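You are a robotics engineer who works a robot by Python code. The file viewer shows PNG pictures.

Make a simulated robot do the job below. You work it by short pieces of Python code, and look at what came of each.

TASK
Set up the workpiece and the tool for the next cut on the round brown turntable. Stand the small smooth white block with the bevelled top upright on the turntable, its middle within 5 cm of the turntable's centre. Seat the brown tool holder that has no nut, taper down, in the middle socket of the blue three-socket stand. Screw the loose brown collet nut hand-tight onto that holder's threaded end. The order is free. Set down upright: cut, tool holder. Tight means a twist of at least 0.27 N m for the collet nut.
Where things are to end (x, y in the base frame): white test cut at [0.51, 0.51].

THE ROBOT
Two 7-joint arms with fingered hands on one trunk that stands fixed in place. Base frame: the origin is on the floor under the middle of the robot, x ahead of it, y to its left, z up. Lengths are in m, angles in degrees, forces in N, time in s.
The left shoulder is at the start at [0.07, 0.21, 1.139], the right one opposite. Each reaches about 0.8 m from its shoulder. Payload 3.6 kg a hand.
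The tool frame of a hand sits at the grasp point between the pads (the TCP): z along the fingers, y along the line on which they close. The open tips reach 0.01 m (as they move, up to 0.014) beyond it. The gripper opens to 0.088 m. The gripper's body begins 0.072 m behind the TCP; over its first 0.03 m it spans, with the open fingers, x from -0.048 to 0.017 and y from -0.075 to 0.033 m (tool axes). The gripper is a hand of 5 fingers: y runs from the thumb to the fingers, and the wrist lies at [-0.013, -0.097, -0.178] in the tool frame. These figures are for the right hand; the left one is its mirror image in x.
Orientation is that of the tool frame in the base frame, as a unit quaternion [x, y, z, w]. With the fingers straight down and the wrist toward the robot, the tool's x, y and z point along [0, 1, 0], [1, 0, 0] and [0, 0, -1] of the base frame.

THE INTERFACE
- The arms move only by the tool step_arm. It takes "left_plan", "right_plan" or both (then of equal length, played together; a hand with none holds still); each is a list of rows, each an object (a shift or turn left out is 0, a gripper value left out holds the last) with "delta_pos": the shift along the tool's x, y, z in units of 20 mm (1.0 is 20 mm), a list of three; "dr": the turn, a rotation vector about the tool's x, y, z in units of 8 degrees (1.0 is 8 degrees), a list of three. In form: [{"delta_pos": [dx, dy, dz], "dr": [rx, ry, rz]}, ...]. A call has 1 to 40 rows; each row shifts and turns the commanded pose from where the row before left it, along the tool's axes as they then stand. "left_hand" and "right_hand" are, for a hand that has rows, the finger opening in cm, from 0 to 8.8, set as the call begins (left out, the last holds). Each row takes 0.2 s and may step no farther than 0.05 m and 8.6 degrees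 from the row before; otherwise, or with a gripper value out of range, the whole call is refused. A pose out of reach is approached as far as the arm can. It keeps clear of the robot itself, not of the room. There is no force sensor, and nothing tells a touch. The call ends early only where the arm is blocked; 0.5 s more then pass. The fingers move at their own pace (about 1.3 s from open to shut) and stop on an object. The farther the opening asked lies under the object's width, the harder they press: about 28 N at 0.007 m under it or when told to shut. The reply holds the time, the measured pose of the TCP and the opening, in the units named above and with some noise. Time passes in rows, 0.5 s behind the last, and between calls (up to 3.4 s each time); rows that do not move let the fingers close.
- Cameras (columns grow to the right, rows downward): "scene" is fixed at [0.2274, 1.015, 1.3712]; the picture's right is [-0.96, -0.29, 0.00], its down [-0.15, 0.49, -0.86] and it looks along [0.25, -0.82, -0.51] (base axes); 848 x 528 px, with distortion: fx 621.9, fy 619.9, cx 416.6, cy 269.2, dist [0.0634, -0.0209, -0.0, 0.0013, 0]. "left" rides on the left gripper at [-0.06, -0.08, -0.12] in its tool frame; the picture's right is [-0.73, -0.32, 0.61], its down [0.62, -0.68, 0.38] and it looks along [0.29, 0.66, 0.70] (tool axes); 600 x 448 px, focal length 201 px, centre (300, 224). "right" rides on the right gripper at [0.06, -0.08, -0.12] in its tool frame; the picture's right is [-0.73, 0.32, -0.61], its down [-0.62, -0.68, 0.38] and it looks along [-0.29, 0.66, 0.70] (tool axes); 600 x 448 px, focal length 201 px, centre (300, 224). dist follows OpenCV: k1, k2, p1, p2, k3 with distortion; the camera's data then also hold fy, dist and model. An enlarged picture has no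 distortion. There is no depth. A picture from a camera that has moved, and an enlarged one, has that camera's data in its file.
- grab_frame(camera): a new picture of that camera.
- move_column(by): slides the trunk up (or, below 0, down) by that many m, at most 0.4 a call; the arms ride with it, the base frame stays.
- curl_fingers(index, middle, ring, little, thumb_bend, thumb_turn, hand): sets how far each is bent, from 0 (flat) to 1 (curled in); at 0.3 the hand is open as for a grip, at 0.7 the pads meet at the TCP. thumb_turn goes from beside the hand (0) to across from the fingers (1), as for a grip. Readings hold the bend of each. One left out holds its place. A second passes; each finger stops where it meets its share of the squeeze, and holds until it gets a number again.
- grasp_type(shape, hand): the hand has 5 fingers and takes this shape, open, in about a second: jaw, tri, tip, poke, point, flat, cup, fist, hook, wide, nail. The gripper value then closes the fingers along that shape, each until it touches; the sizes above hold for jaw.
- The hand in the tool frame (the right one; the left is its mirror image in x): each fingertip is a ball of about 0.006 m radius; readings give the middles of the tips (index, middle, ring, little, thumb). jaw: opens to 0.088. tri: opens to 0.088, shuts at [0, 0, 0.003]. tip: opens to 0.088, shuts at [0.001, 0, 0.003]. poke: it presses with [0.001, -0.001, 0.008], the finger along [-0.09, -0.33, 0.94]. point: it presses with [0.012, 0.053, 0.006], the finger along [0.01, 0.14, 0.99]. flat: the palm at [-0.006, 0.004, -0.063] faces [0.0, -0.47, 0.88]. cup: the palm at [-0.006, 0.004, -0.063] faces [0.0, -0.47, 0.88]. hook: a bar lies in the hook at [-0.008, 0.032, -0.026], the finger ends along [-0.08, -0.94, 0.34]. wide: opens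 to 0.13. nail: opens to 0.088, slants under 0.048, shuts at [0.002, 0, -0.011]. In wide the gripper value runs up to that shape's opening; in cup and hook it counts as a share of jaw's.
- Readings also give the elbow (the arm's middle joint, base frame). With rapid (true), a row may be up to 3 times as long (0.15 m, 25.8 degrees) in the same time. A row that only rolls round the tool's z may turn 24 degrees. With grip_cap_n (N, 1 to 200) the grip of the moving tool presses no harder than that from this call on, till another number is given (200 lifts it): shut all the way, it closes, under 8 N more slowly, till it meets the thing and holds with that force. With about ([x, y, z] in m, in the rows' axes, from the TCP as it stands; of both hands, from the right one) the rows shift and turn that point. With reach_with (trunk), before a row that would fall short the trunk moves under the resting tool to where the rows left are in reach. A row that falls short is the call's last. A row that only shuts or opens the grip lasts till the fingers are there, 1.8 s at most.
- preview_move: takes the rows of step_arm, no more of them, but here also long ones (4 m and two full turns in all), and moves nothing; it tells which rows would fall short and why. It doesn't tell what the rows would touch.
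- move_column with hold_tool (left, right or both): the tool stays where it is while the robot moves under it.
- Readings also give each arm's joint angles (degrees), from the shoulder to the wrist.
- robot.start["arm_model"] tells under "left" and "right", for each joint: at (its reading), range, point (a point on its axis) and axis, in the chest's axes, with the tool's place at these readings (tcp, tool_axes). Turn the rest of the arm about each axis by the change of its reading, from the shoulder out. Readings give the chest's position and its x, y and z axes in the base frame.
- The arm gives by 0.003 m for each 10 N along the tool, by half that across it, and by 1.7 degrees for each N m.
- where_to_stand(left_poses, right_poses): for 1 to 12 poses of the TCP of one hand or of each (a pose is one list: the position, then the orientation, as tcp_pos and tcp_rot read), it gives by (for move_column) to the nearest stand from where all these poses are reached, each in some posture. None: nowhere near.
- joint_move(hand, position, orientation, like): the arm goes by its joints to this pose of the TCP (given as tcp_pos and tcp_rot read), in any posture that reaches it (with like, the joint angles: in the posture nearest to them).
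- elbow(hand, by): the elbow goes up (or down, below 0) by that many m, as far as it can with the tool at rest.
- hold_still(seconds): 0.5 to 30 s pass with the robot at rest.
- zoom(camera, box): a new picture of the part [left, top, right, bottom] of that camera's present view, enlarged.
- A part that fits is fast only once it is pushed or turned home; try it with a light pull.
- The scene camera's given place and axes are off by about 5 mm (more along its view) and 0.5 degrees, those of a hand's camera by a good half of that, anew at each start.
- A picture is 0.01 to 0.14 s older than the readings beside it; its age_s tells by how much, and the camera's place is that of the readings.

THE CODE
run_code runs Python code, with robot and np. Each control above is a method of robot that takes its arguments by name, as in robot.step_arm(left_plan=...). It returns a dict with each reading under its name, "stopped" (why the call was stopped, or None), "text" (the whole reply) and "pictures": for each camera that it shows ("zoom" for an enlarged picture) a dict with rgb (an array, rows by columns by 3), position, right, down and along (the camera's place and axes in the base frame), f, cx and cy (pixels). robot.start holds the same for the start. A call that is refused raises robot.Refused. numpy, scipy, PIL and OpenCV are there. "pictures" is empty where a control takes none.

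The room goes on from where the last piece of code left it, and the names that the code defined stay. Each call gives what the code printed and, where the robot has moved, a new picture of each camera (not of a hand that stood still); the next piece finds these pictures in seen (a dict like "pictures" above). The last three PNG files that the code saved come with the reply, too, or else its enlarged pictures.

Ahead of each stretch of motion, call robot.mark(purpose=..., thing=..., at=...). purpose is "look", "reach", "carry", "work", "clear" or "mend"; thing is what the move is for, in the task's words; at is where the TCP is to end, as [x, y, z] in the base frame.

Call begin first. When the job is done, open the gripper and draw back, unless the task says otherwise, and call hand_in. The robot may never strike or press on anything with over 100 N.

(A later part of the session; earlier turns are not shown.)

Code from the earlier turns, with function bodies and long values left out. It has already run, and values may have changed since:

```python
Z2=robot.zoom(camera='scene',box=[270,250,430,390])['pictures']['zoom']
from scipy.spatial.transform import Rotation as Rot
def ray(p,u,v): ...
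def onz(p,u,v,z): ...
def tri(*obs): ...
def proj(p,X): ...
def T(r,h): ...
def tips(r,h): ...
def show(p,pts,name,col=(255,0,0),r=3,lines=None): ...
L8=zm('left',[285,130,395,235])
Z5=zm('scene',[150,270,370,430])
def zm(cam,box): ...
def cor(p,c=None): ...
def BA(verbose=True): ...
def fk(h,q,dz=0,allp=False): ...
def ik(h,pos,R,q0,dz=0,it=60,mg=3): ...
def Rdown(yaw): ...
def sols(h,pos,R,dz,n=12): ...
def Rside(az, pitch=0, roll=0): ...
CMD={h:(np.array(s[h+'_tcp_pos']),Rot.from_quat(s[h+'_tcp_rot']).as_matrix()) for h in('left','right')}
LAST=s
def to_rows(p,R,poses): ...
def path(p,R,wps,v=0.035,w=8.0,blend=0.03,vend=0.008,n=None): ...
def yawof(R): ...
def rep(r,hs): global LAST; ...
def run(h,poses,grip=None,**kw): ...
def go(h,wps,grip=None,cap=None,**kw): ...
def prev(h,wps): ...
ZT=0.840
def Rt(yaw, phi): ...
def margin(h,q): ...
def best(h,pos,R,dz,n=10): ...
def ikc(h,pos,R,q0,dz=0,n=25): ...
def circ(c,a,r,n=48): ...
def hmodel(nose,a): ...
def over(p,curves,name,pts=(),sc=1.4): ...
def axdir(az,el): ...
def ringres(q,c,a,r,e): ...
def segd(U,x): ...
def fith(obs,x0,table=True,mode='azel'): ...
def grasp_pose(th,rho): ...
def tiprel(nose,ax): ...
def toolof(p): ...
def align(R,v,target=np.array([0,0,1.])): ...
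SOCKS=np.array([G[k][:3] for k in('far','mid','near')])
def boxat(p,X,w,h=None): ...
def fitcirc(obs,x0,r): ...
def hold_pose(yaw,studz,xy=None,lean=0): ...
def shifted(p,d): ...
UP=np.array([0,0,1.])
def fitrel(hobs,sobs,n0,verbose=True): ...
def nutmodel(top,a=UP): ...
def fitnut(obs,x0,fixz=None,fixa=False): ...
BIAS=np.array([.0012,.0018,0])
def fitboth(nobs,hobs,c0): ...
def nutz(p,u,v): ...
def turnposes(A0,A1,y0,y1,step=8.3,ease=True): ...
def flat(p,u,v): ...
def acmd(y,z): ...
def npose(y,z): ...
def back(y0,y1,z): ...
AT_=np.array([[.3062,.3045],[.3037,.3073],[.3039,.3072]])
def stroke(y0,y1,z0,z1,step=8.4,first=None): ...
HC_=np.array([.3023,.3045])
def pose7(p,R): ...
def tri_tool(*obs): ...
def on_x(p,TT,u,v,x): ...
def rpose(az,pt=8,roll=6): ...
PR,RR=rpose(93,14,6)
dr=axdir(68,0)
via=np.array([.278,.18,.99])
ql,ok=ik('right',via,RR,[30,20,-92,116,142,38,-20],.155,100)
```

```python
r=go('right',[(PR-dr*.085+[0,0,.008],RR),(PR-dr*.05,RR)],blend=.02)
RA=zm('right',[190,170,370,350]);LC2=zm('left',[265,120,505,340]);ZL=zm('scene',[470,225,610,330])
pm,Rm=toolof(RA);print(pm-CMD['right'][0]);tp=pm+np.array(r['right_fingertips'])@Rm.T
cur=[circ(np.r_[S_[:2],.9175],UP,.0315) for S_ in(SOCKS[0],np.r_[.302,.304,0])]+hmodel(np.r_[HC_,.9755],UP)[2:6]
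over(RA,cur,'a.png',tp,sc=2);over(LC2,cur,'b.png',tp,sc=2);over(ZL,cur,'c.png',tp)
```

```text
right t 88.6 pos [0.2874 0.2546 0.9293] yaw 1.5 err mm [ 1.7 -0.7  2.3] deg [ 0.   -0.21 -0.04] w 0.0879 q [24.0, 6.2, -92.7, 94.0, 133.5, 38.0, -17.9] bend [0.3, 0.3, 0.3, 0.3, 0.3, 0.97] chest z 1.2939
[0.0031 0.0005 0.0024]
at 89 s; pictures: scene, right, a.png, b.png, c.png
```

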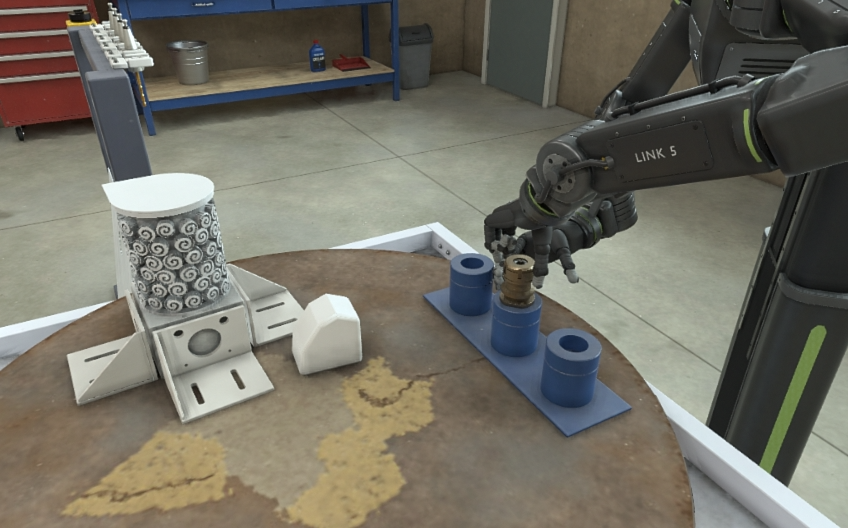

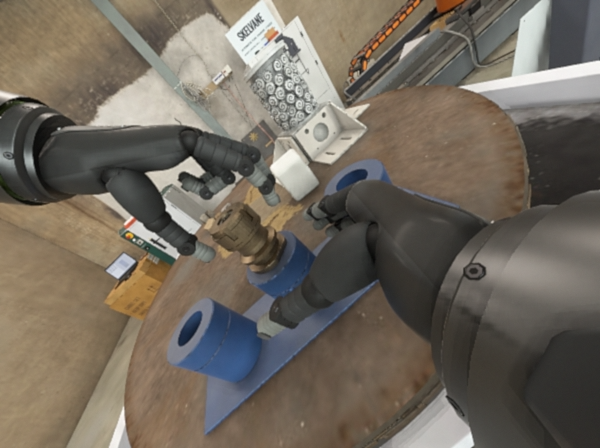

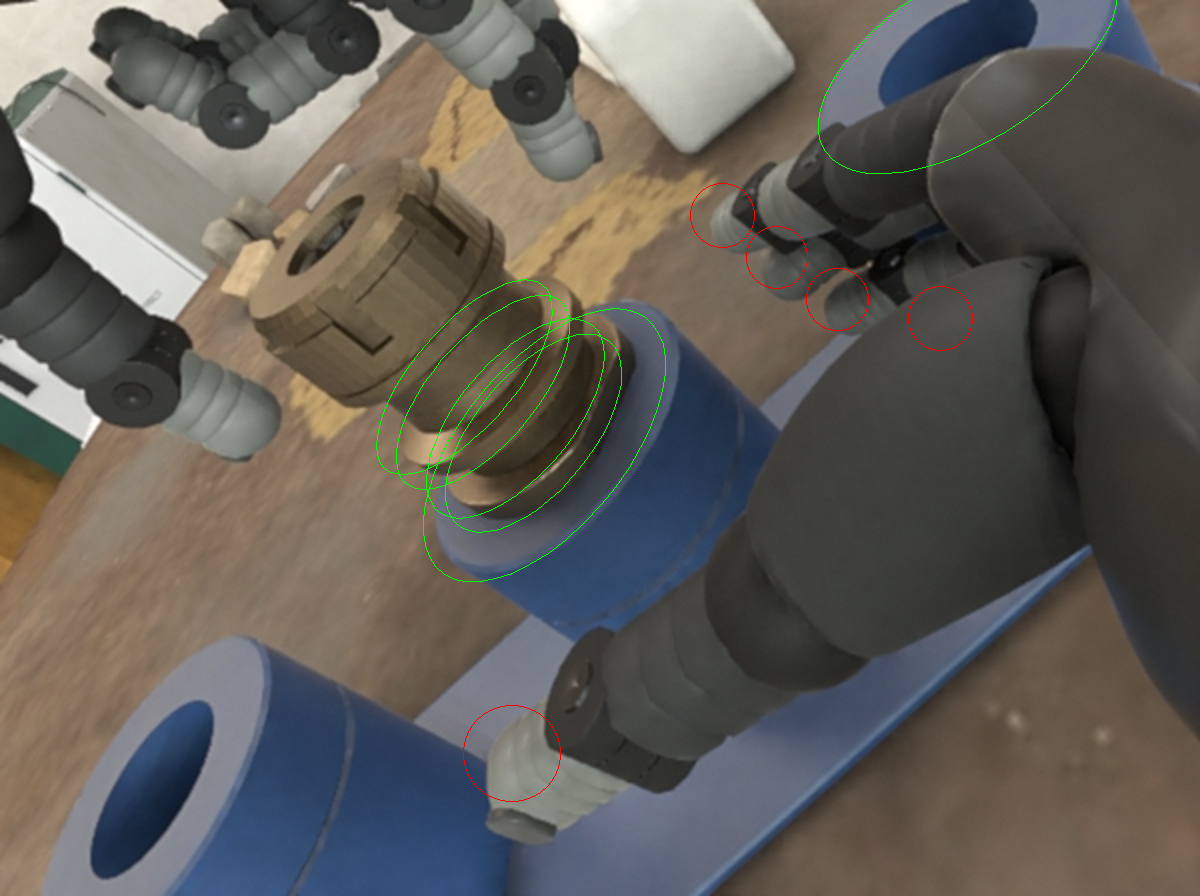

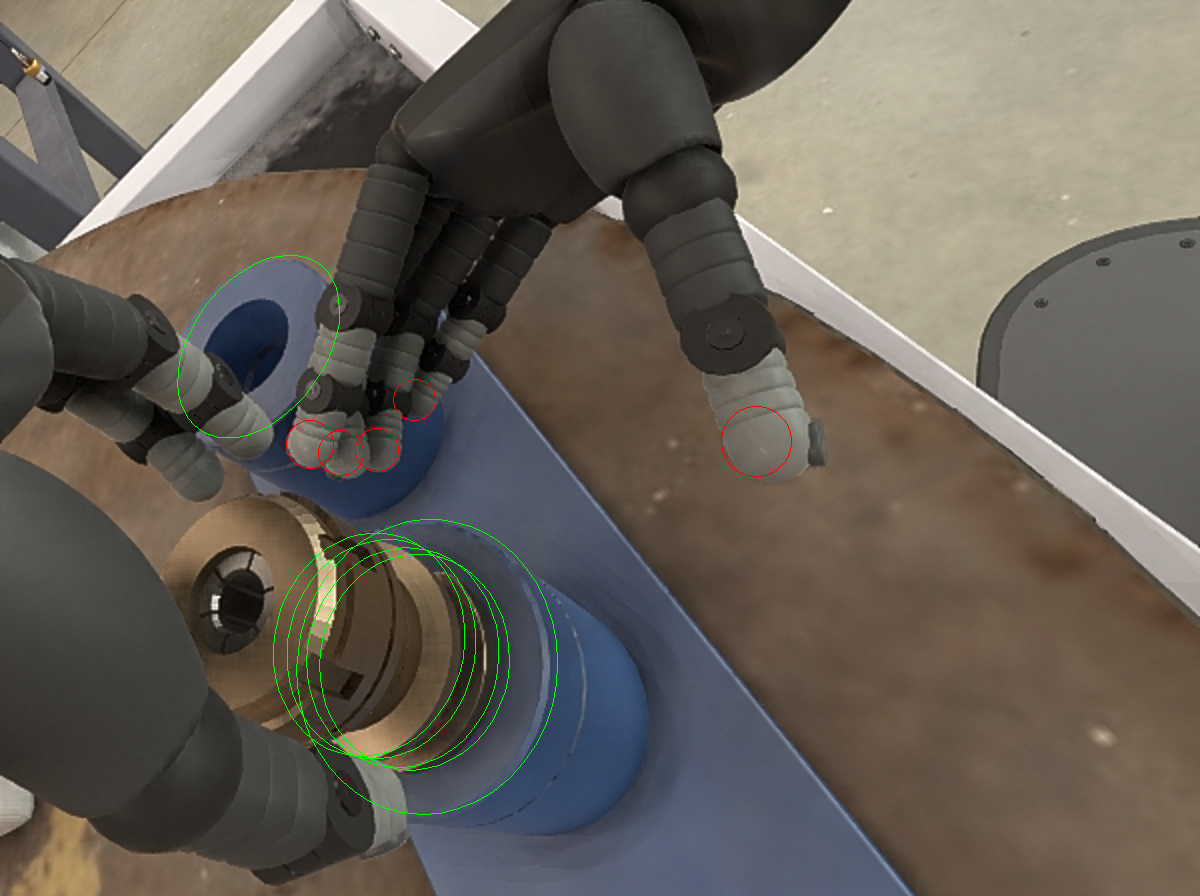

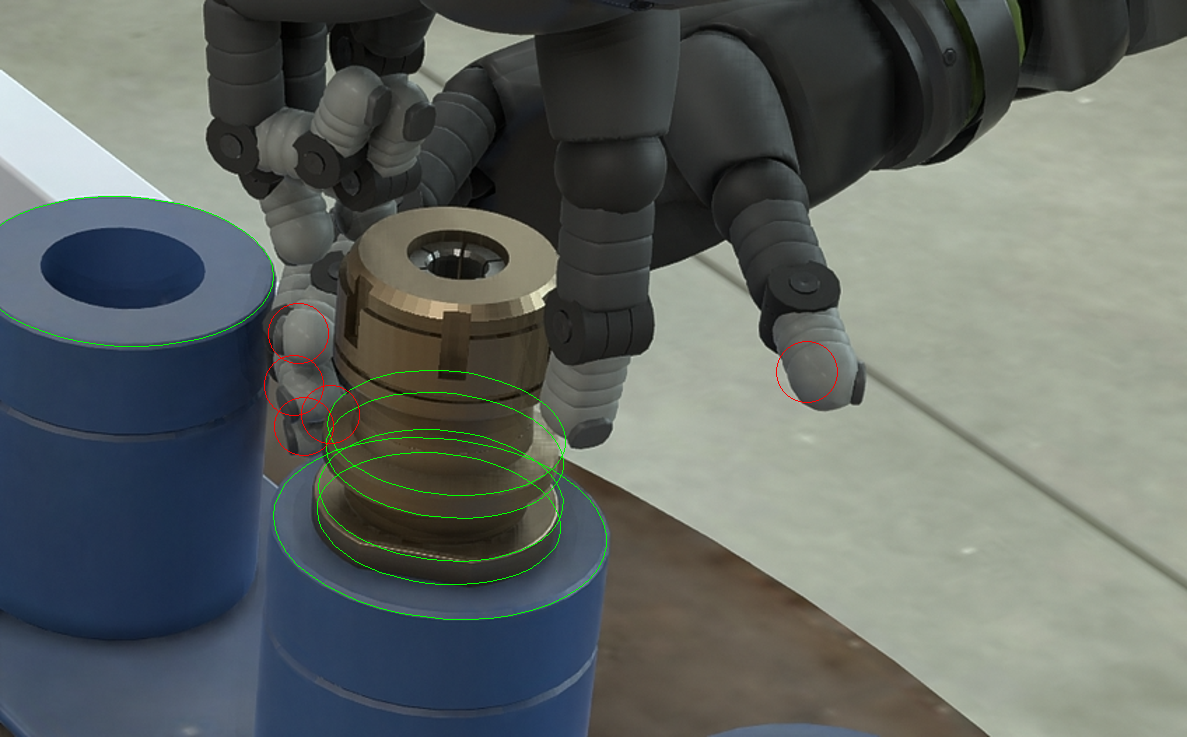

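```python
PRc=PR+[-.001,0,-.0025]
r=go('right',[(PRc-dr*.025,RR),(PRc,RR)],v=.025,blend=.01)
r=run('right',[CMD['right']],grip=0);print(r['right_fingertips'],r['right_bend'])
RA=zm('right',[220,170,360,310]);LC2=zm('left',[265,190,425,350]);ZL=zm('scene',[470,235,580,345])
```

```text
right t 90.1 pos [0.3039 0.2998 0.9258] yaw 1.5 err mm [ 0.5 -1.8  1.3] deg [ 0.   -0.21 -0.04] w 0.0882 q [24.9, -2.5, -91.2, 82.9, 133.8, 35.3, -16.7] bend [0.3, 0.3, 0.3, 0.3, 0.3, 0.97] chest z 1.2936
right t 93.1 pos [0.3038 0.2983 0.9254] yaw 1.6 err mm [ 0.4 -3.3  0.9] deg [ 0.01 -0.31  0.09] w 0.0338 q [24.9, -2.5, -91.2, 82.8, 133.3, 35.1, -16.5] bend [0.56, 0.44, 0.43, 0.49, 0.56, 1.0] chest z 1.2935
[[0.006, 0.0223, 0.0028], [-0.009, 0.0345, 0.0031], [-0.0236, 0.0369, -0.0002], [-0.0363, 0.031, -0.0109], [0.0023, -0.0197, 0.0022]] [0.56, 0.44, 0.43, 0.49, 0.56, 1.0]
at 93 s; pictures: scene, right, 298_zoom.png, 299_zoom.png, 300_zoom.png
```

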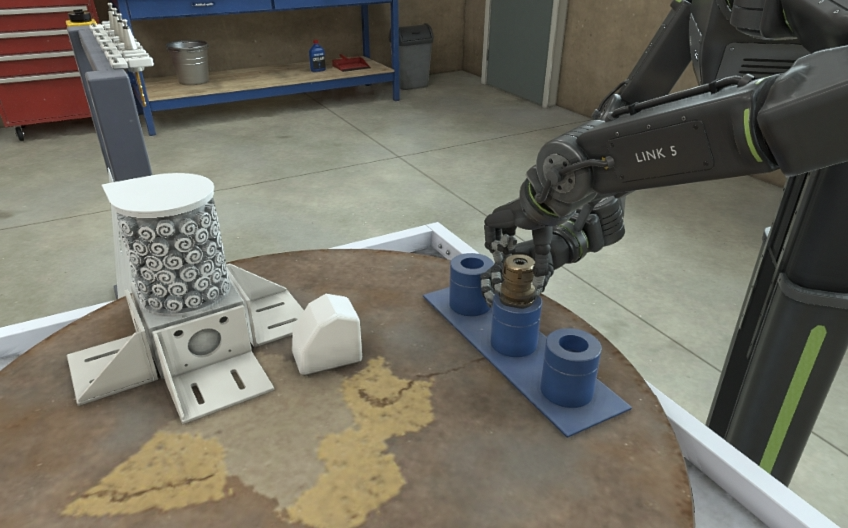

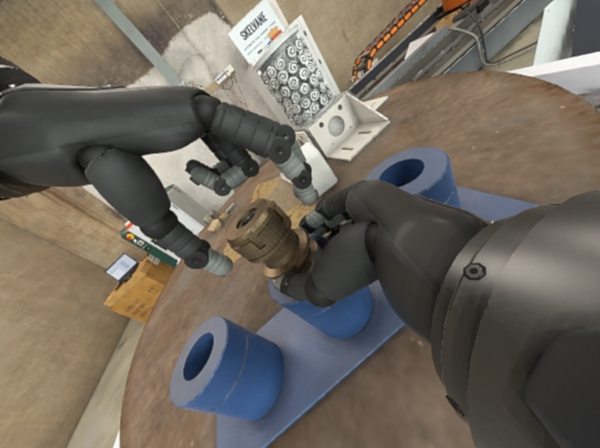

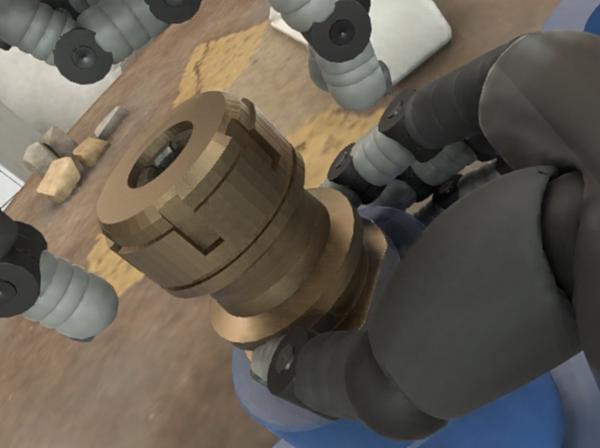

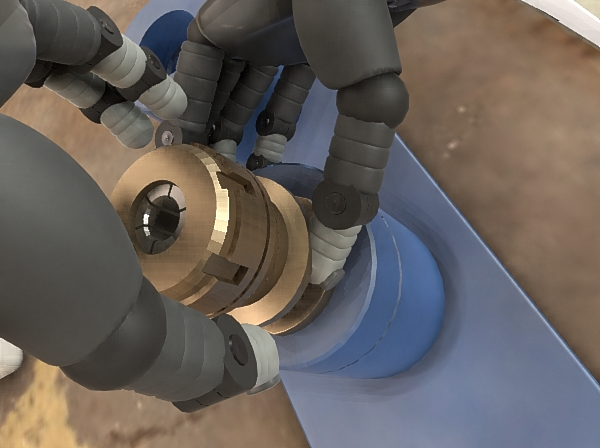

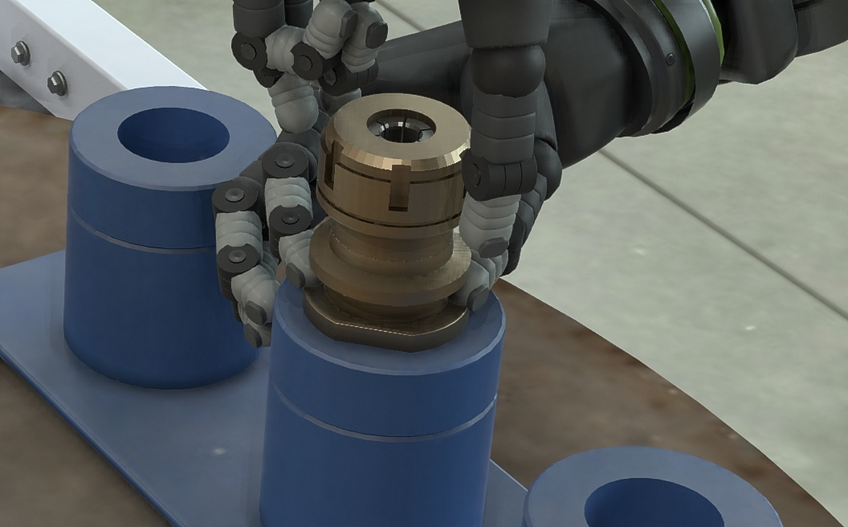

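```python
pm,Rm=toolof(LC2)
c,a=fitnut([(LC2,0,.0094,[(130,222),(163,180),(186,205),(150,254)])],np.r_[HC_,.978],.977,True);print('tool',Rm.T@(c-pm))
nutz(ZL,401,126.5)
print(CMD['left'][0],npose(-45,.9645)[0])
for y1 in(-195,-200):
    print(robot.preview_move(left_plan=to_rows(*CMD['left'],stroke(-45,y1,.9645,.9635)))['text'].split('\n')[0])
print(robot.preview_move(left_plan=to_rows(*CMD['left'],[npose(-30,.9645)]))['text'].split('\n')[0])
```

```text
nut [0.3054 0.3064 0.9769] [0.0017 0.0003 1.    ] sd [0.0006 0.0003 0.0005 0.0101 0.01  ] res [-0.8 -0.2 -0.6 -0.2 -0.2  0.2  0. ]
tool [ 0.0027 -0.0046 -0.0101]
nut top over nose 1.09 mm, sideways 0.28 mm
[0.3062 0.3032 0.9645] [0.3062 0.3032 0.9645]
every row is in reach
every row is in reach
every row is in reach
at 93 s; pictures: scene
```

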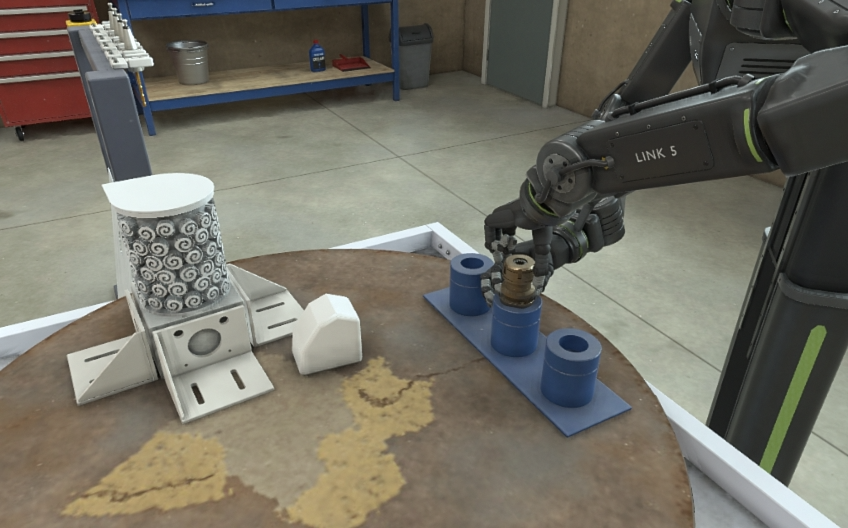

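```python
AT_=AT_+[.0010,.0008];CT=np.array([.0016,-.0045,-.0095])
robot.mark(purpose='work',thing='brown collet nut',at=[0.303,0.307,0.965])
r=run('left',[CMD['left']]+stroke(-45,-198,.9645,.9650),grip=0,grip_cap_n=18)
print(r['left_fingertips'],r['right_fingertips'])
ZJ=zm('scene',[484,240,552,315]);LZ=zm('left',[265,225,385,315]);print(toolof(LZ)[0]-CMD['left'][0]);ZK=zm('scene',[500,250,540,290])
```

```text
left t 98.9 pos [0.3039 0.3074 0.9659] yaw 162.0 err mm [ 0.5 -0.8  0.9] deg [-0.45  0.24  0.02] w 0.0281 q [107.5, 55.1, -142.3, 118.6, 105.3, -81.4, -146.2] bend [0.59, 0.57, 1.0, 1.0, 0.55, 1.0] chest z 1.2916
[[-0.0076, 0.018, 0.0029], [0.0066, 0.0203, 0.0037], [0.0213, -0.0044, -0.0554], [0.0313, -0.0042, -0.0589], [0.0007, -0.0264, 0.0012]] [[0.006, 0.0207, 0.0026], [-0.0087, 0.0339, 0.0033], [-0.0236, 0.0369, -0.0002], [-0.035, 0.0282, -0.0113], [0.0023, -0.0197, 0.0022]]
[ 0.0002 -0.0009  0.0026]
at 99 s; pictures: scene, left, 307_zoom.png, 308_zoom.png, 309_zoom.png
```

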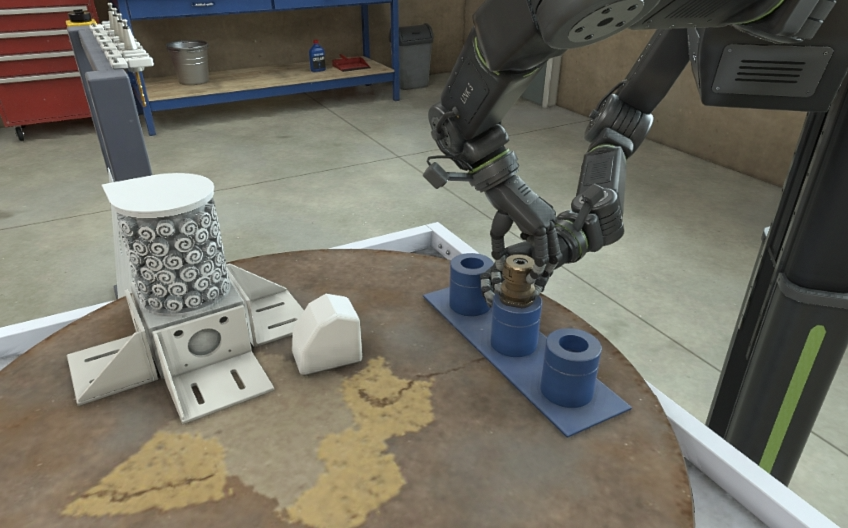

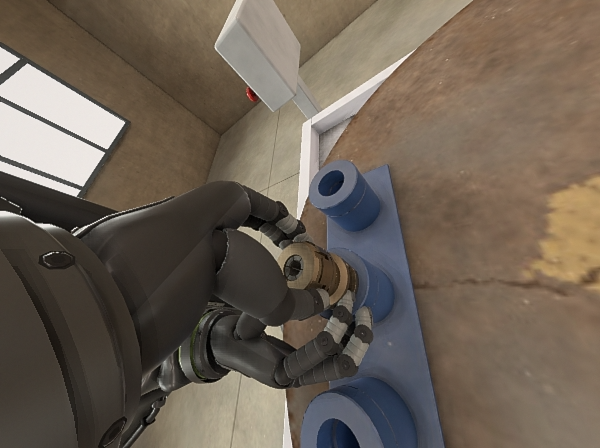

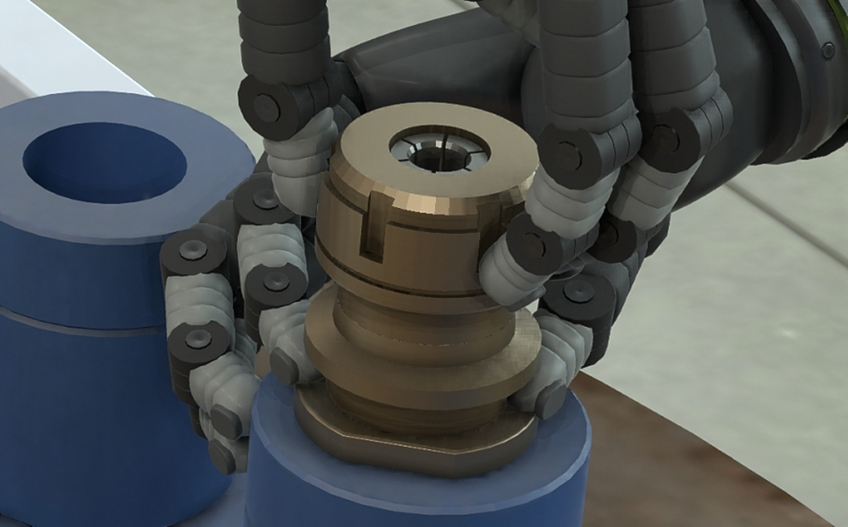

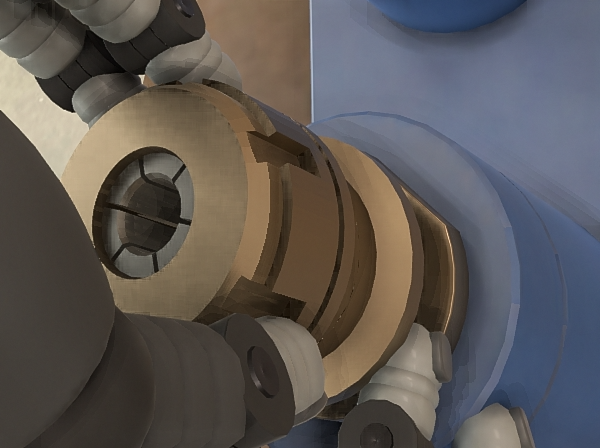

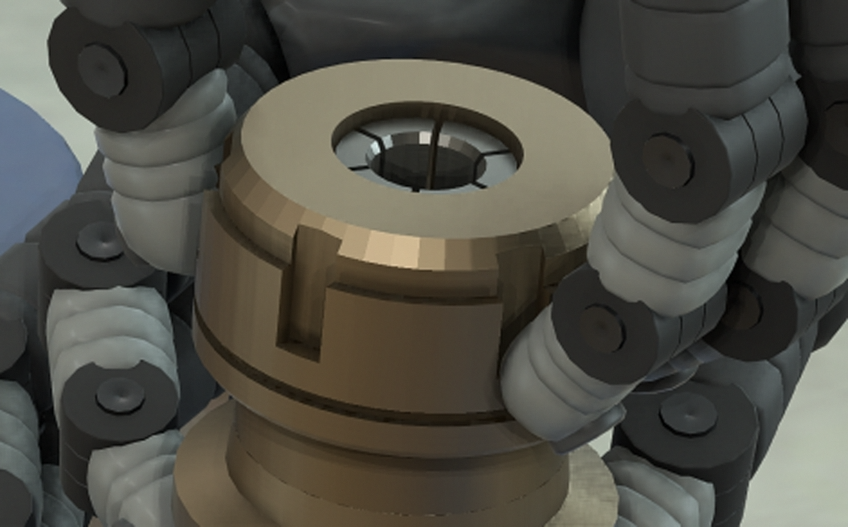

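```python
r=back(-198,-35,.9638)
r=run('left',[CMD['left']]+stroke(-35,-198,.9638,.9643),grip=0,grip_cap_n=18)
print(r['left_fingertips'],r['right_fingertips'])
ZJ=zm('scene',[484,240,552,315]);LZ=zm('left',[265,225,385,315]);print(toolof(LZ)[0]-CMD['left'][0]);ZK=zm('scene',[500,250,540,290])
```

```text
left t 103.0 pos [0.3071 0.302  0.964 ] yaw -35.0 err mm [-0.6 -2.1  0.2] deg [-0.1  -0.05  0.03] w 0.062 q [88.4, 103.6, -126.2, 137.4, 53.7, -28.3, 10.3] bend [0.42, 0.42, 0.95, 0.96, 0.42, 0.99] chest z 1.295
left t 109.0 pos [0.3035 0.3059 0.9644] yaw 161.8 err mm [ 0.1 -2.3  0.1] deg [-0.2   0.28 -0.23] w 0.0306 q [105.9, 54.9, -141.6, 118.1, 104.6, -81.1, -146.1] bend [0.58, 0.58, 1.0, 1.0, 0.55, 1.0] chest z 1.2966
[[-0.008, 0.0189, 0.0029], [0.0084, 0.0189, 0.0026], [0.0212, -0.0036, -0.0544], [0.0306, -0.0058, -0.059], [0.0, -0.0275, 0.0028]] [[0.006, 0.0207, 0.0026], [-0.0089, 0.0342, 0.0032], [-0.0236, 0.0369, -0.0002], [-0.0349, 0.0296, -0.0096], [0.0027, -0.0198, 0.0022]]
[ 0.0002 -0.003   0.0009]
at 109 s; pictures: scene, 313_zoom.png, 314_zoom.png, 315_zoom.png
```

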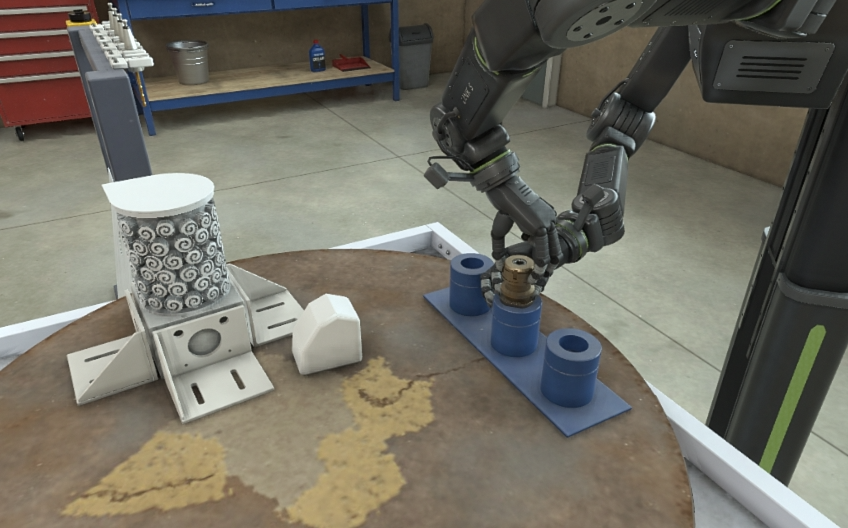

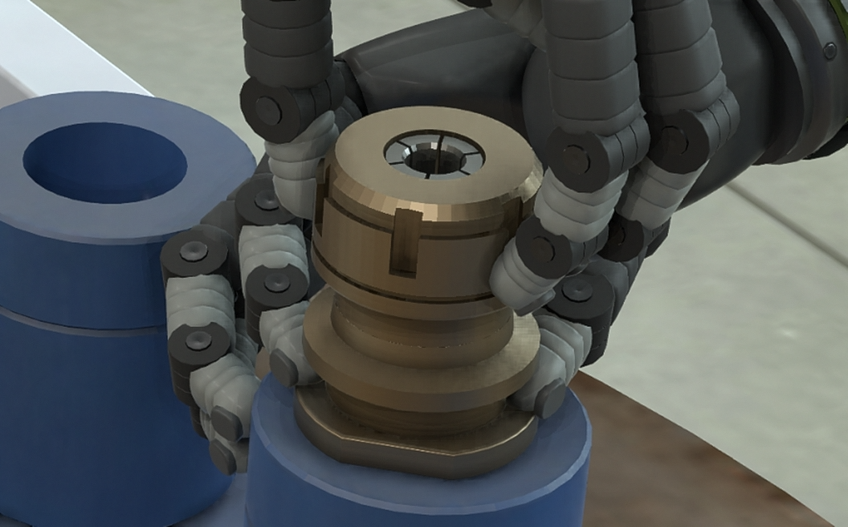

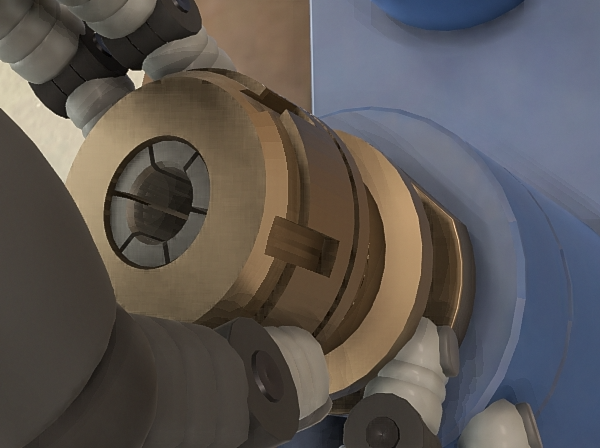

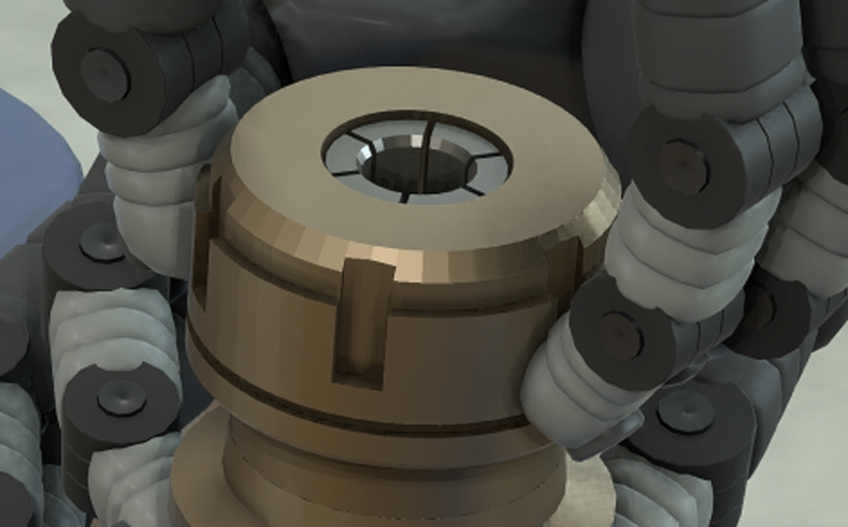

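```python
r=back(-198,-35,.9632)
r=run('left',[CMD['left']]+stroke(-35,-198,.9632,.9637),grip=0,grip_cap_n=18)
print(r['left_fingertips'],r['right_fingertips'])
ZJ=zm('scene',[484,240,552,315]);LZ=zm('left',[265,225,385,315]);print(toolof(LZ)[0]-CMD['left'][0]);ZK=zm('scene',[500,250,540,290])
```

```text
left t 113.1 pos [0.3097 0.3034 0.9643] yaw -35.0 err mm [ 2.  -0.7  1.1] deg [-0.05  0.1   0.03] w 0.0638 q [84.7, 103.3, -122.3, 137.4, 54.5, -28.1, 10.4] bend [0.41, 0.42, 0.95, 0.96, 0.41, 0.99] chest z 1.2915
left t 119.5 pos [0.304  0.3072 0.9644] yaw 162.8 err mm [ 0.6 -1.   0.7] deg [-0.11  0.35  0.85] w 0.0274 q [107.9, 54.6, -143.1, 118.0, 106.1, -80.8, -146.1] bend [0.59, 0.58, 1.0, 1.0, 0.55, 0.97] chest z 1.2921
[[-0.0075, 0.0179, 0.0038], [0.0077, 0.0182, 0.0043], [0.0209, -0.0029, -0.0541], [0.0306, -0.0054, -0.059], [-0.006, -0.0272, 0.0028]] [[0.0046, 0.0205, 0.0043], [-0.0089, 0.0342, 0.0032], [-0.0234, 0.0352, -0.0009], [-0.0358, 0.0279, -0.0105], [0.0027, -0.0201, 0.0021]]
[ 0.0014 -0.0012  0.0031]
at 119 s; pictures: scene, 319_zoom.png, 320_zoom.png, 321_zoom.png
```

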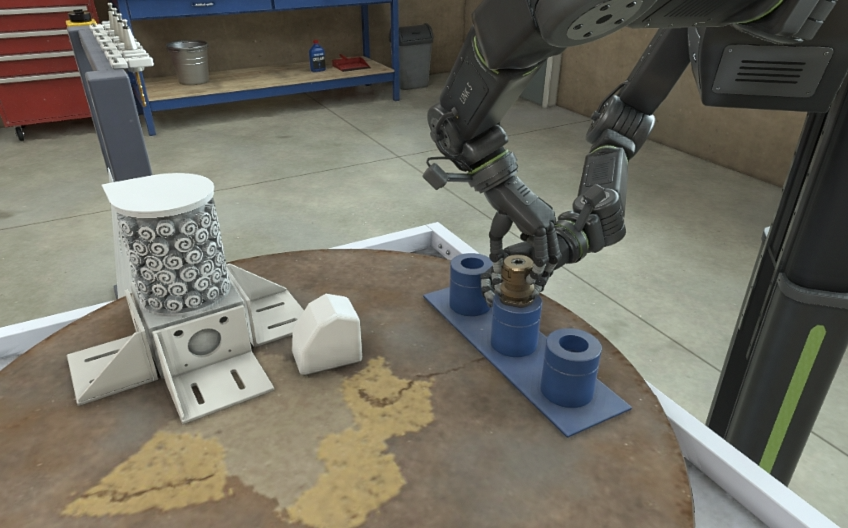

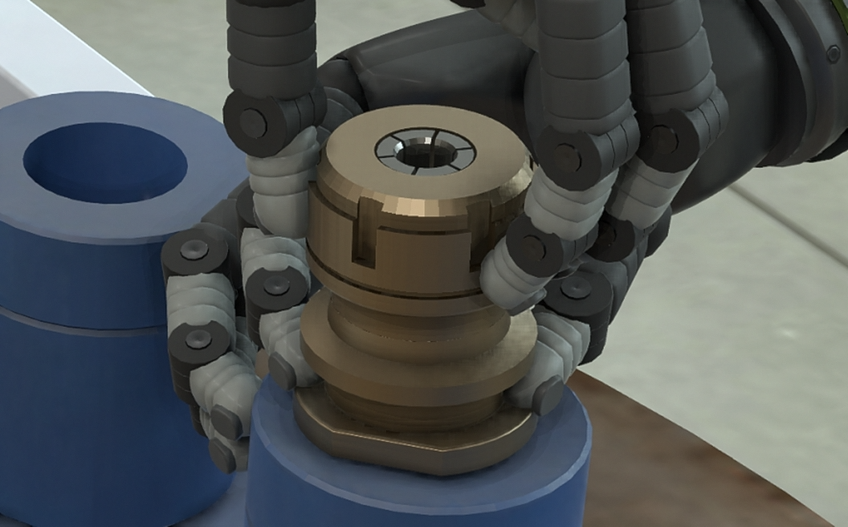

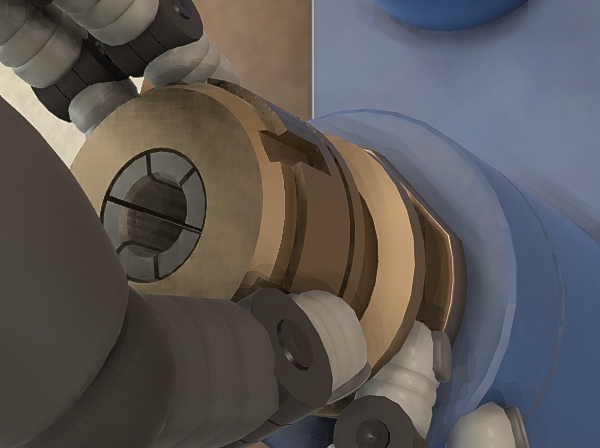

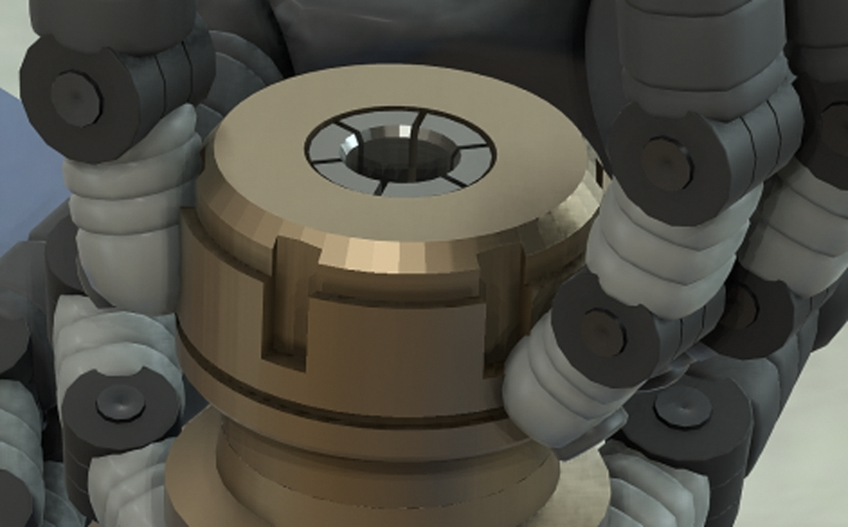

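```python
print('yaw from the picture',yawof(toolof(LZ)[1]),'commanded',yawof(CMD['left'][1]))
for q,dz in[([107.5,55.1,-142.3,118.6,105.3,-81.4,-146.2],.153),([105.9,54.9,-141.6,118.1,104.6,-81.1,-146.1],.158),(LAST['left_joint angles'],.153)]:
    print('yaw from joints',yawof(fk('left',q,dz)[1]))
p,R=T(LAST,'right');print('right hand turn',np.degrees((R*Rot.from_matrix(CMD['right'][1]).inv()).as_rotvec()),p-CMD['right'][0])
for i in range(3):
    g=robot.grab_frame(camera='left');q=g['pictures']['left'];q['cam']='left';g2=robot.grab_frame(camera='right')['pictures']['right'];g2['cam']='right'
    print(yawof(toolof(q)[1]),np.degrees(Rot.from_matrix(toolof(g2)[1]@CMD['right'][1].T).as_rotvec()))
print('before',np.degrees(Rot.from_matrix(toolof(RA)[1]@CMD['right'][1].T).as_rotvec()))
a=zm('right',[220,170,360,310])
```

```text
yaw from the picture 163.02479630812476 commanded 162.00000000000003
yaw from joints 162.07670044031283
yaw from joints 161.90900842484325
yaw from joints 162.98279137542866
right hand turn [-0.1263 -0.6052 -0.4467] [ 0.0016 -0.0013  0.0015]
163.02479630812476 [-0.0371 -0.59   -0.7045]
163.02479630812476 [-0.0371 -0.59   -0.7045]
163.02479630812476 [-0.0371 -0.59   -0.7045]
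before [ 0.1409 -0.3438  0.0054]
at 119 s; pictures: 329_zoom.png
```

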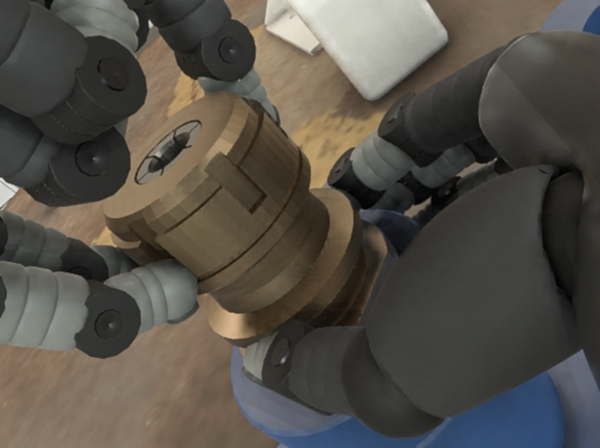

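```python
cs=[onz(cor(Z2),u,v,ZT+.002) for u,v in [(245,468),(467,416),(207,378)]];print(cs)
tops=[tri((cor(L8),*a),(cor(Z5),*b))[0] for a,b in [((352,238),(639,78)),((308,345),(673,144)),((382,375),(745,165)),((428,257),(711,94)),((274,352),(612,183))]];print(np.array(tops))
e1=(cs[0]-cs[1]);e1[2]=0;L_=np.linalg.norm(e1);e1/=L_;print(L_,np.degrees(np.arctan2(e1[1],e1[0])))
Pp=np.array([(0,0),(0.08,0),(0.08,0.03),(0.052,0.075),(0.027,0.086),(0,0.070)]);x_,y_=Pp.T;cr=x_*np.roll(y_,-1)-np.roll(x_,-1)*y_
print('com s',((x_+np.roll(x_,-1))*cr).sum()/3/cr.sum())
mid0=(tops[2]+tops[3])/2;e1=axdir(37.7,0)
BG=np.r_[(mid0+e1*.0365)[:2],.902];BC=np.r_[(mid0+e1*.040)[:2],0];print(BG,BC)
Rb=Rdown(-52.3);Rp=Rdown(-36)
BP=np.r_[np.array([.51,.51])-(Rp@Rb.T@(BC-np.r_[BG[:2],0]))[:2],.902];print(BP)
pl0,Rl0=CMD['left']
wl=[(pl0+[0,0,.05],Rdown(-190)),(np.array([.40,.345,1.03]),Rdown(-115)),(BG+[0,0,.085]+BIAS,Rdown(-56)),(BG+[0,0,.04]+BIAS,Rb)]
wr=[(PRc-dr*.08+[0,0,.004],RR),(np.array([.275,.16,.99]),RR)]
print(robot.preview_move(left_plan=to_rows(pl0,Rl0,wl+[(BG,Rb),(BG+[0,0,.03],Rb),(BP+[0,0,.03],Rp),(BP,Rp),(BP+[-.01,-.01,.09],Rp)]))['text'].split('\n')[0])
print(robot.preview_move(right_plan=to_rows(*CMD['right'],wr))['text'].split('\n')[0])
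```

```text
[array([0.5575, 0.4452, 0.842 ]), array([0.4932, 0.3965, 0.842 ]), array([0.5933, 0.4027, 0.842 ])]
[[0.5485 0.3718 0.9246]
 [0.5159 0.4139 0.9265]
 [0.4925 0.3986 0.9103]
 [0.5254 0.3536 0.9097]
 [0.5352 0.4296 0.9146]]
0.08076657195970975 37.14096796398821
com s 0.03621791774775581
[0.5379 0.3984 0.902 ] [0.5406 0.4005 0.    ]
[0.5079 0.5072 0.902 ]
left hand would fall short: row 1, 2 (row 1: joint 3, 6 at its end (1 is at the shoulder); short by 0.022 m and 3.0 degrees; another posture of the arm reaches the last pose; with reach_with the robot looks for a place from which the rows are in reach)
every row is in reach
at 119 s; pictures: scene
```

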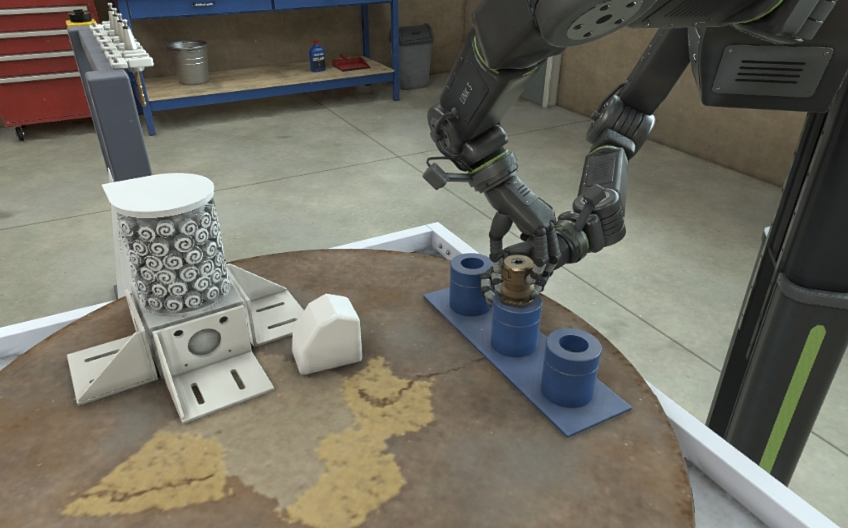

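```python
wl=[(np.array([.304,.305,.972]),Rdown(-165)),(np.array([.304,.305,1.008]),Rdown(-115)),(np.array([.42,.35,1.015]),Rdown(-75)),(BG+[0,0,.085]+BIAS,Rdown(-54)),(BG+[0,0,.04]+BIAS,Rb)]
PL=[(pl0,Rl0)]*5+path(pl0,Rl0,wl,v=.038,w=8.3,blend=.025)
PRr=[CMD['right']]*3+path(*CMD['right'],wr,v=.03,blend=.02);PRr+=[PRr[-1]]*(len(PL)-len(PRr));print(len(PL))
for p_,R_ in PL[5:]: print(p_.round(3),round(yawof(R_)),end='; ')
t=robot.preview_move(left_plan=to_rows(pl0,Rl0,PL),right_plan=to_rows(*CMD['right'],PRr))['text'];print(t)
t2=robot.preview_move(left_plan=to_rows(pl0,Rl0,wl+[(BG,Rb),(BG+[0,0,.03],Rb),(BP+[0,0,.03],Rp),(BP,Rp),(BP+[-.01,-.01,.09],Rp)]))['text'];print(t2)
if 'short' not in t and 'short' not in t2:
    robot.mark(purpose='clear',thing='brown collet nut and tool holder',at=[0.304,0.305,1.008])
    k=16
    r=robot.step_arm(left_plan=to_rows(pl0,Rl0,PL),right_plan=to_rows(*CMD['right'],PRr),left_hand=8.4,right_hand=8.8)
    CMD['left']=PL[-1];CMD['right']=PRr[-1];rep(r,['left','right'])
    ZJ=zm('scene',[484,240,552,315]);LD2=zm('left',[230,170,430,360])
```

```text
27
[0.303 0.308 0.965] 166; [0.304 0.307 0.967] 174; [0.304 0.306 0.969] -178; [0.304 0.306 0.971] -170; [0.304 0.305 0.974] -162; [0.304 0.305 0.98 ] -154; [0.304 0.305 0.985] -146; [0.304 0.305 0.991] -138; [0.304 0.305 0.997] -130; [0.304 0.305 1.003] -122; [0.309 0.307 1.008] -114; [0.329 0.315 1.01 ] -106; [0.353 0.324 1.011] -98; [0.376 0.333 1.012] -90; [0.399 0.342 1.014] -82; [0.425 0.352 1.013] -74; [0.457 0.366 1.006] -69; [0.49  0.379 0.999] -63; [0.522 0.393 0.99 ] -57; [0.537 0.4   0.974] -54; [0.539 0.4   0.954] -53; [0.539 0.4   0.942] -52; every row is in reach
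left fingertips at the last pose, as now bent (base frame): [[0.545, 0.381, 0.939], [0.558, 0.389, 0.939], [0.555, 0.414, 0.998], [0.561, 0.422, 1.002], [0.519, 0.417, 0.94]]
right fingertips at the last pose, as now bent (base frame): [[0.296, 0.166, 0.992], [0.308, 0.162, 0.977], [0.308, 0.155, 0.964], [0.3, 0.142, 0.955], [0.255, 0.162, 0.994]]
every row is in reach
left fingertips at the last pose, as now bent (base frame): [[0.509, 0.48, 0.989], [0.519, 0.491, 0.989], [0.509, 0.515, 1.048], [0.513, 0.524, 1.052], [0.474, 0.507, 0.99]]
left t 130.4 pos [0.5409 0.3978 0.944 ] yaw -52.1 err mm [ 1.8 -2.4  2. ] deg [-0.04  0.11  0.22] w 0.0809 q [83.8, 62.4, -115.7, 68.4, 141.9, -41.6, -75.9] bend [0.31, 0.32, 0.95, 0.96, 0.34, 0.98] chest z 1.2943
right t 130.4 pos [0.2756 0.1608 0.9893] yaw 1.6 err mm [ 0.6  0.8 -0.7] deg [-0.17  0.1   0.1 ] w 0.0815 q [27.7, 24.5, -94.0, 121.1, 141.8, 45.2, -25.6] bend [0.31, 0.3, 0.3, 0.32, 0.36, 0.97] chest z 1.2943
at 131 s; pictures: scene, right, left, 336_zoom.png, 337_zoom.png
```

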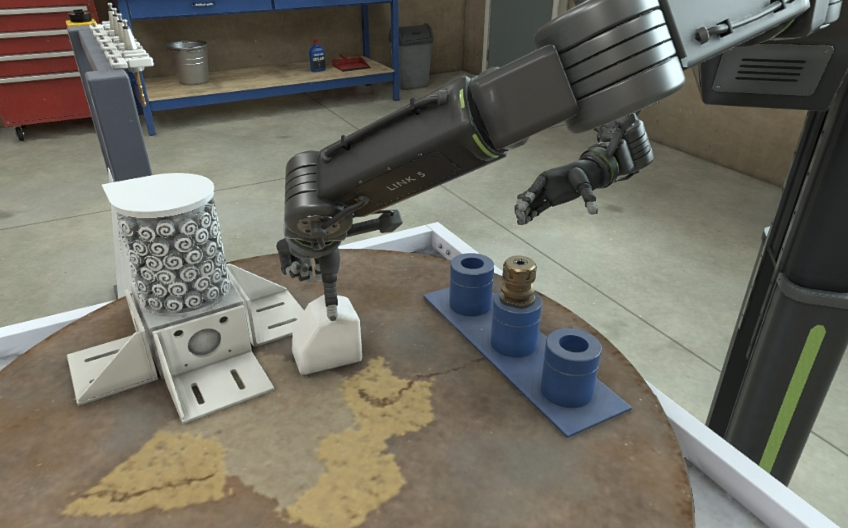

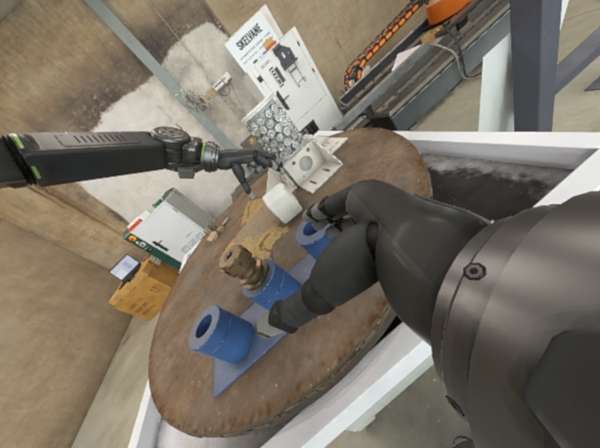

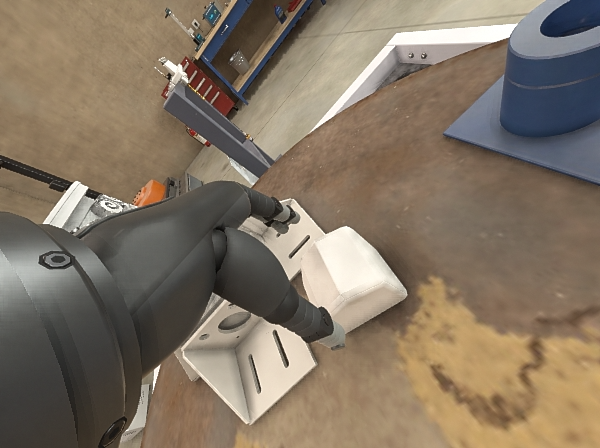

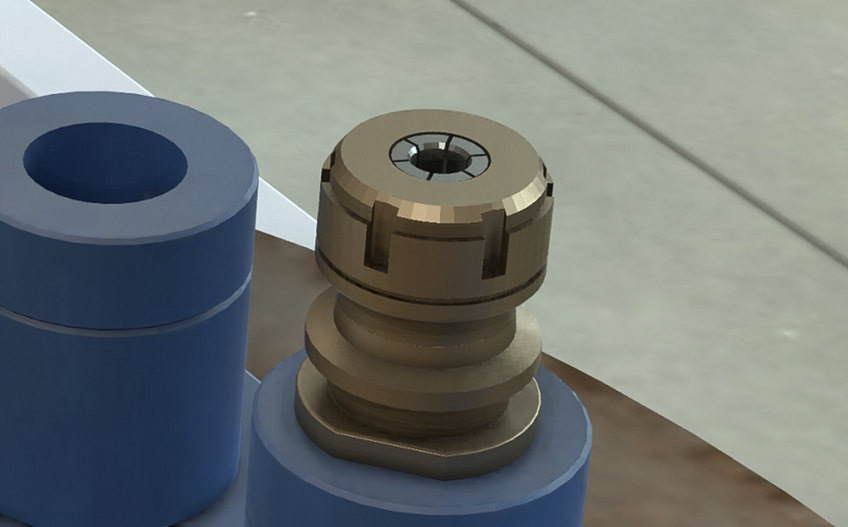

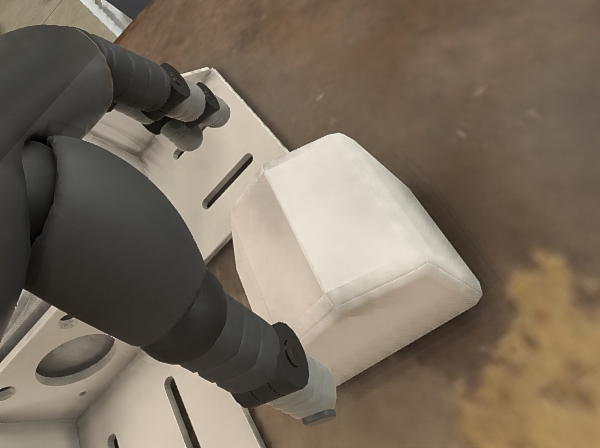

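```python
pm,Rm=toolof(LD2)
E=np.array([Rm.T@(onz(cor(LD2),u,v,.9255)-pm) for u,v in[(264,170),(327,292)]]);print(E,E.mean(0),r['left_fingertips'])
off=E.mean(0)-[-.0095+.0007,-.0016,0];off[2]=0;print(off)
assert np.abs(off).max()<.007
robot.mark(purpose='reach',thing='white test cut (block)',at=[float(a) for a in BG])
p0,R0=CMD['left']
r=go('left',[(p0+R0@off+[0,0,-.0415],R0)])
r=run('left',[CMD['left']],grip=0,grip_cap_n=18);print(r['left_fingertips'])
LE2=zm('left',[230,170,430,360]);ZM=zm('scene',[270,270,390,385])
```

```text
[[-0.0094  0.0213  0.017 ]
 [-0.0099 -0.0281  0.0172]] [-0.0096 -0.0034  0.0171] [[-0.0067, 0.048, 0.0031], [0.0072, 0.048, 0.0033], [0.0211, -0.006, -0.0473], [0.031, -0.007, -0.0521], [-0.0009, -0.0488, 0.0021]]
[-0.0008 -0.0018  0.    ]
left t 133.0 pos [0.5373 0.3994 0.9011] yaw -52.1 err mm [-0.  -1.7  0.6] deg [-0.29  0.14  0.22] w 0.0809 q [73.2, 59.7, -108.0, 62.4, 143.1, -41.2, -81.1] bend [0.31, 0.32, 0.95, 0.96, 0.34, 0.98] chest z 1.2947
left t 135.1 pos [0.5376 0.3992 0.9016] yaw -52.1 err mm [ 0.3 -1.9  1.1] deg [0.03 0.25 0.22] w 0.0613 q [73.4, 59.7, -108.1, 62.4, 142.9, -41.2, -80.7] bend [0.35, 0.45, 0.99, 1.0, 0.46, 0.99] chest z 1.2947
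[[-0.0077, 0.0422, 0.0055], [0.0066, 0.0341, 0.0033], [0.0217, -0.0054, -0.0523], [0.0298, -0.007, -0.0564], [-0.0001, -0.0333, 0.0028]]
at 136 s; pictures: scene, left, 341_zoom.png, 342_zoom.png
```

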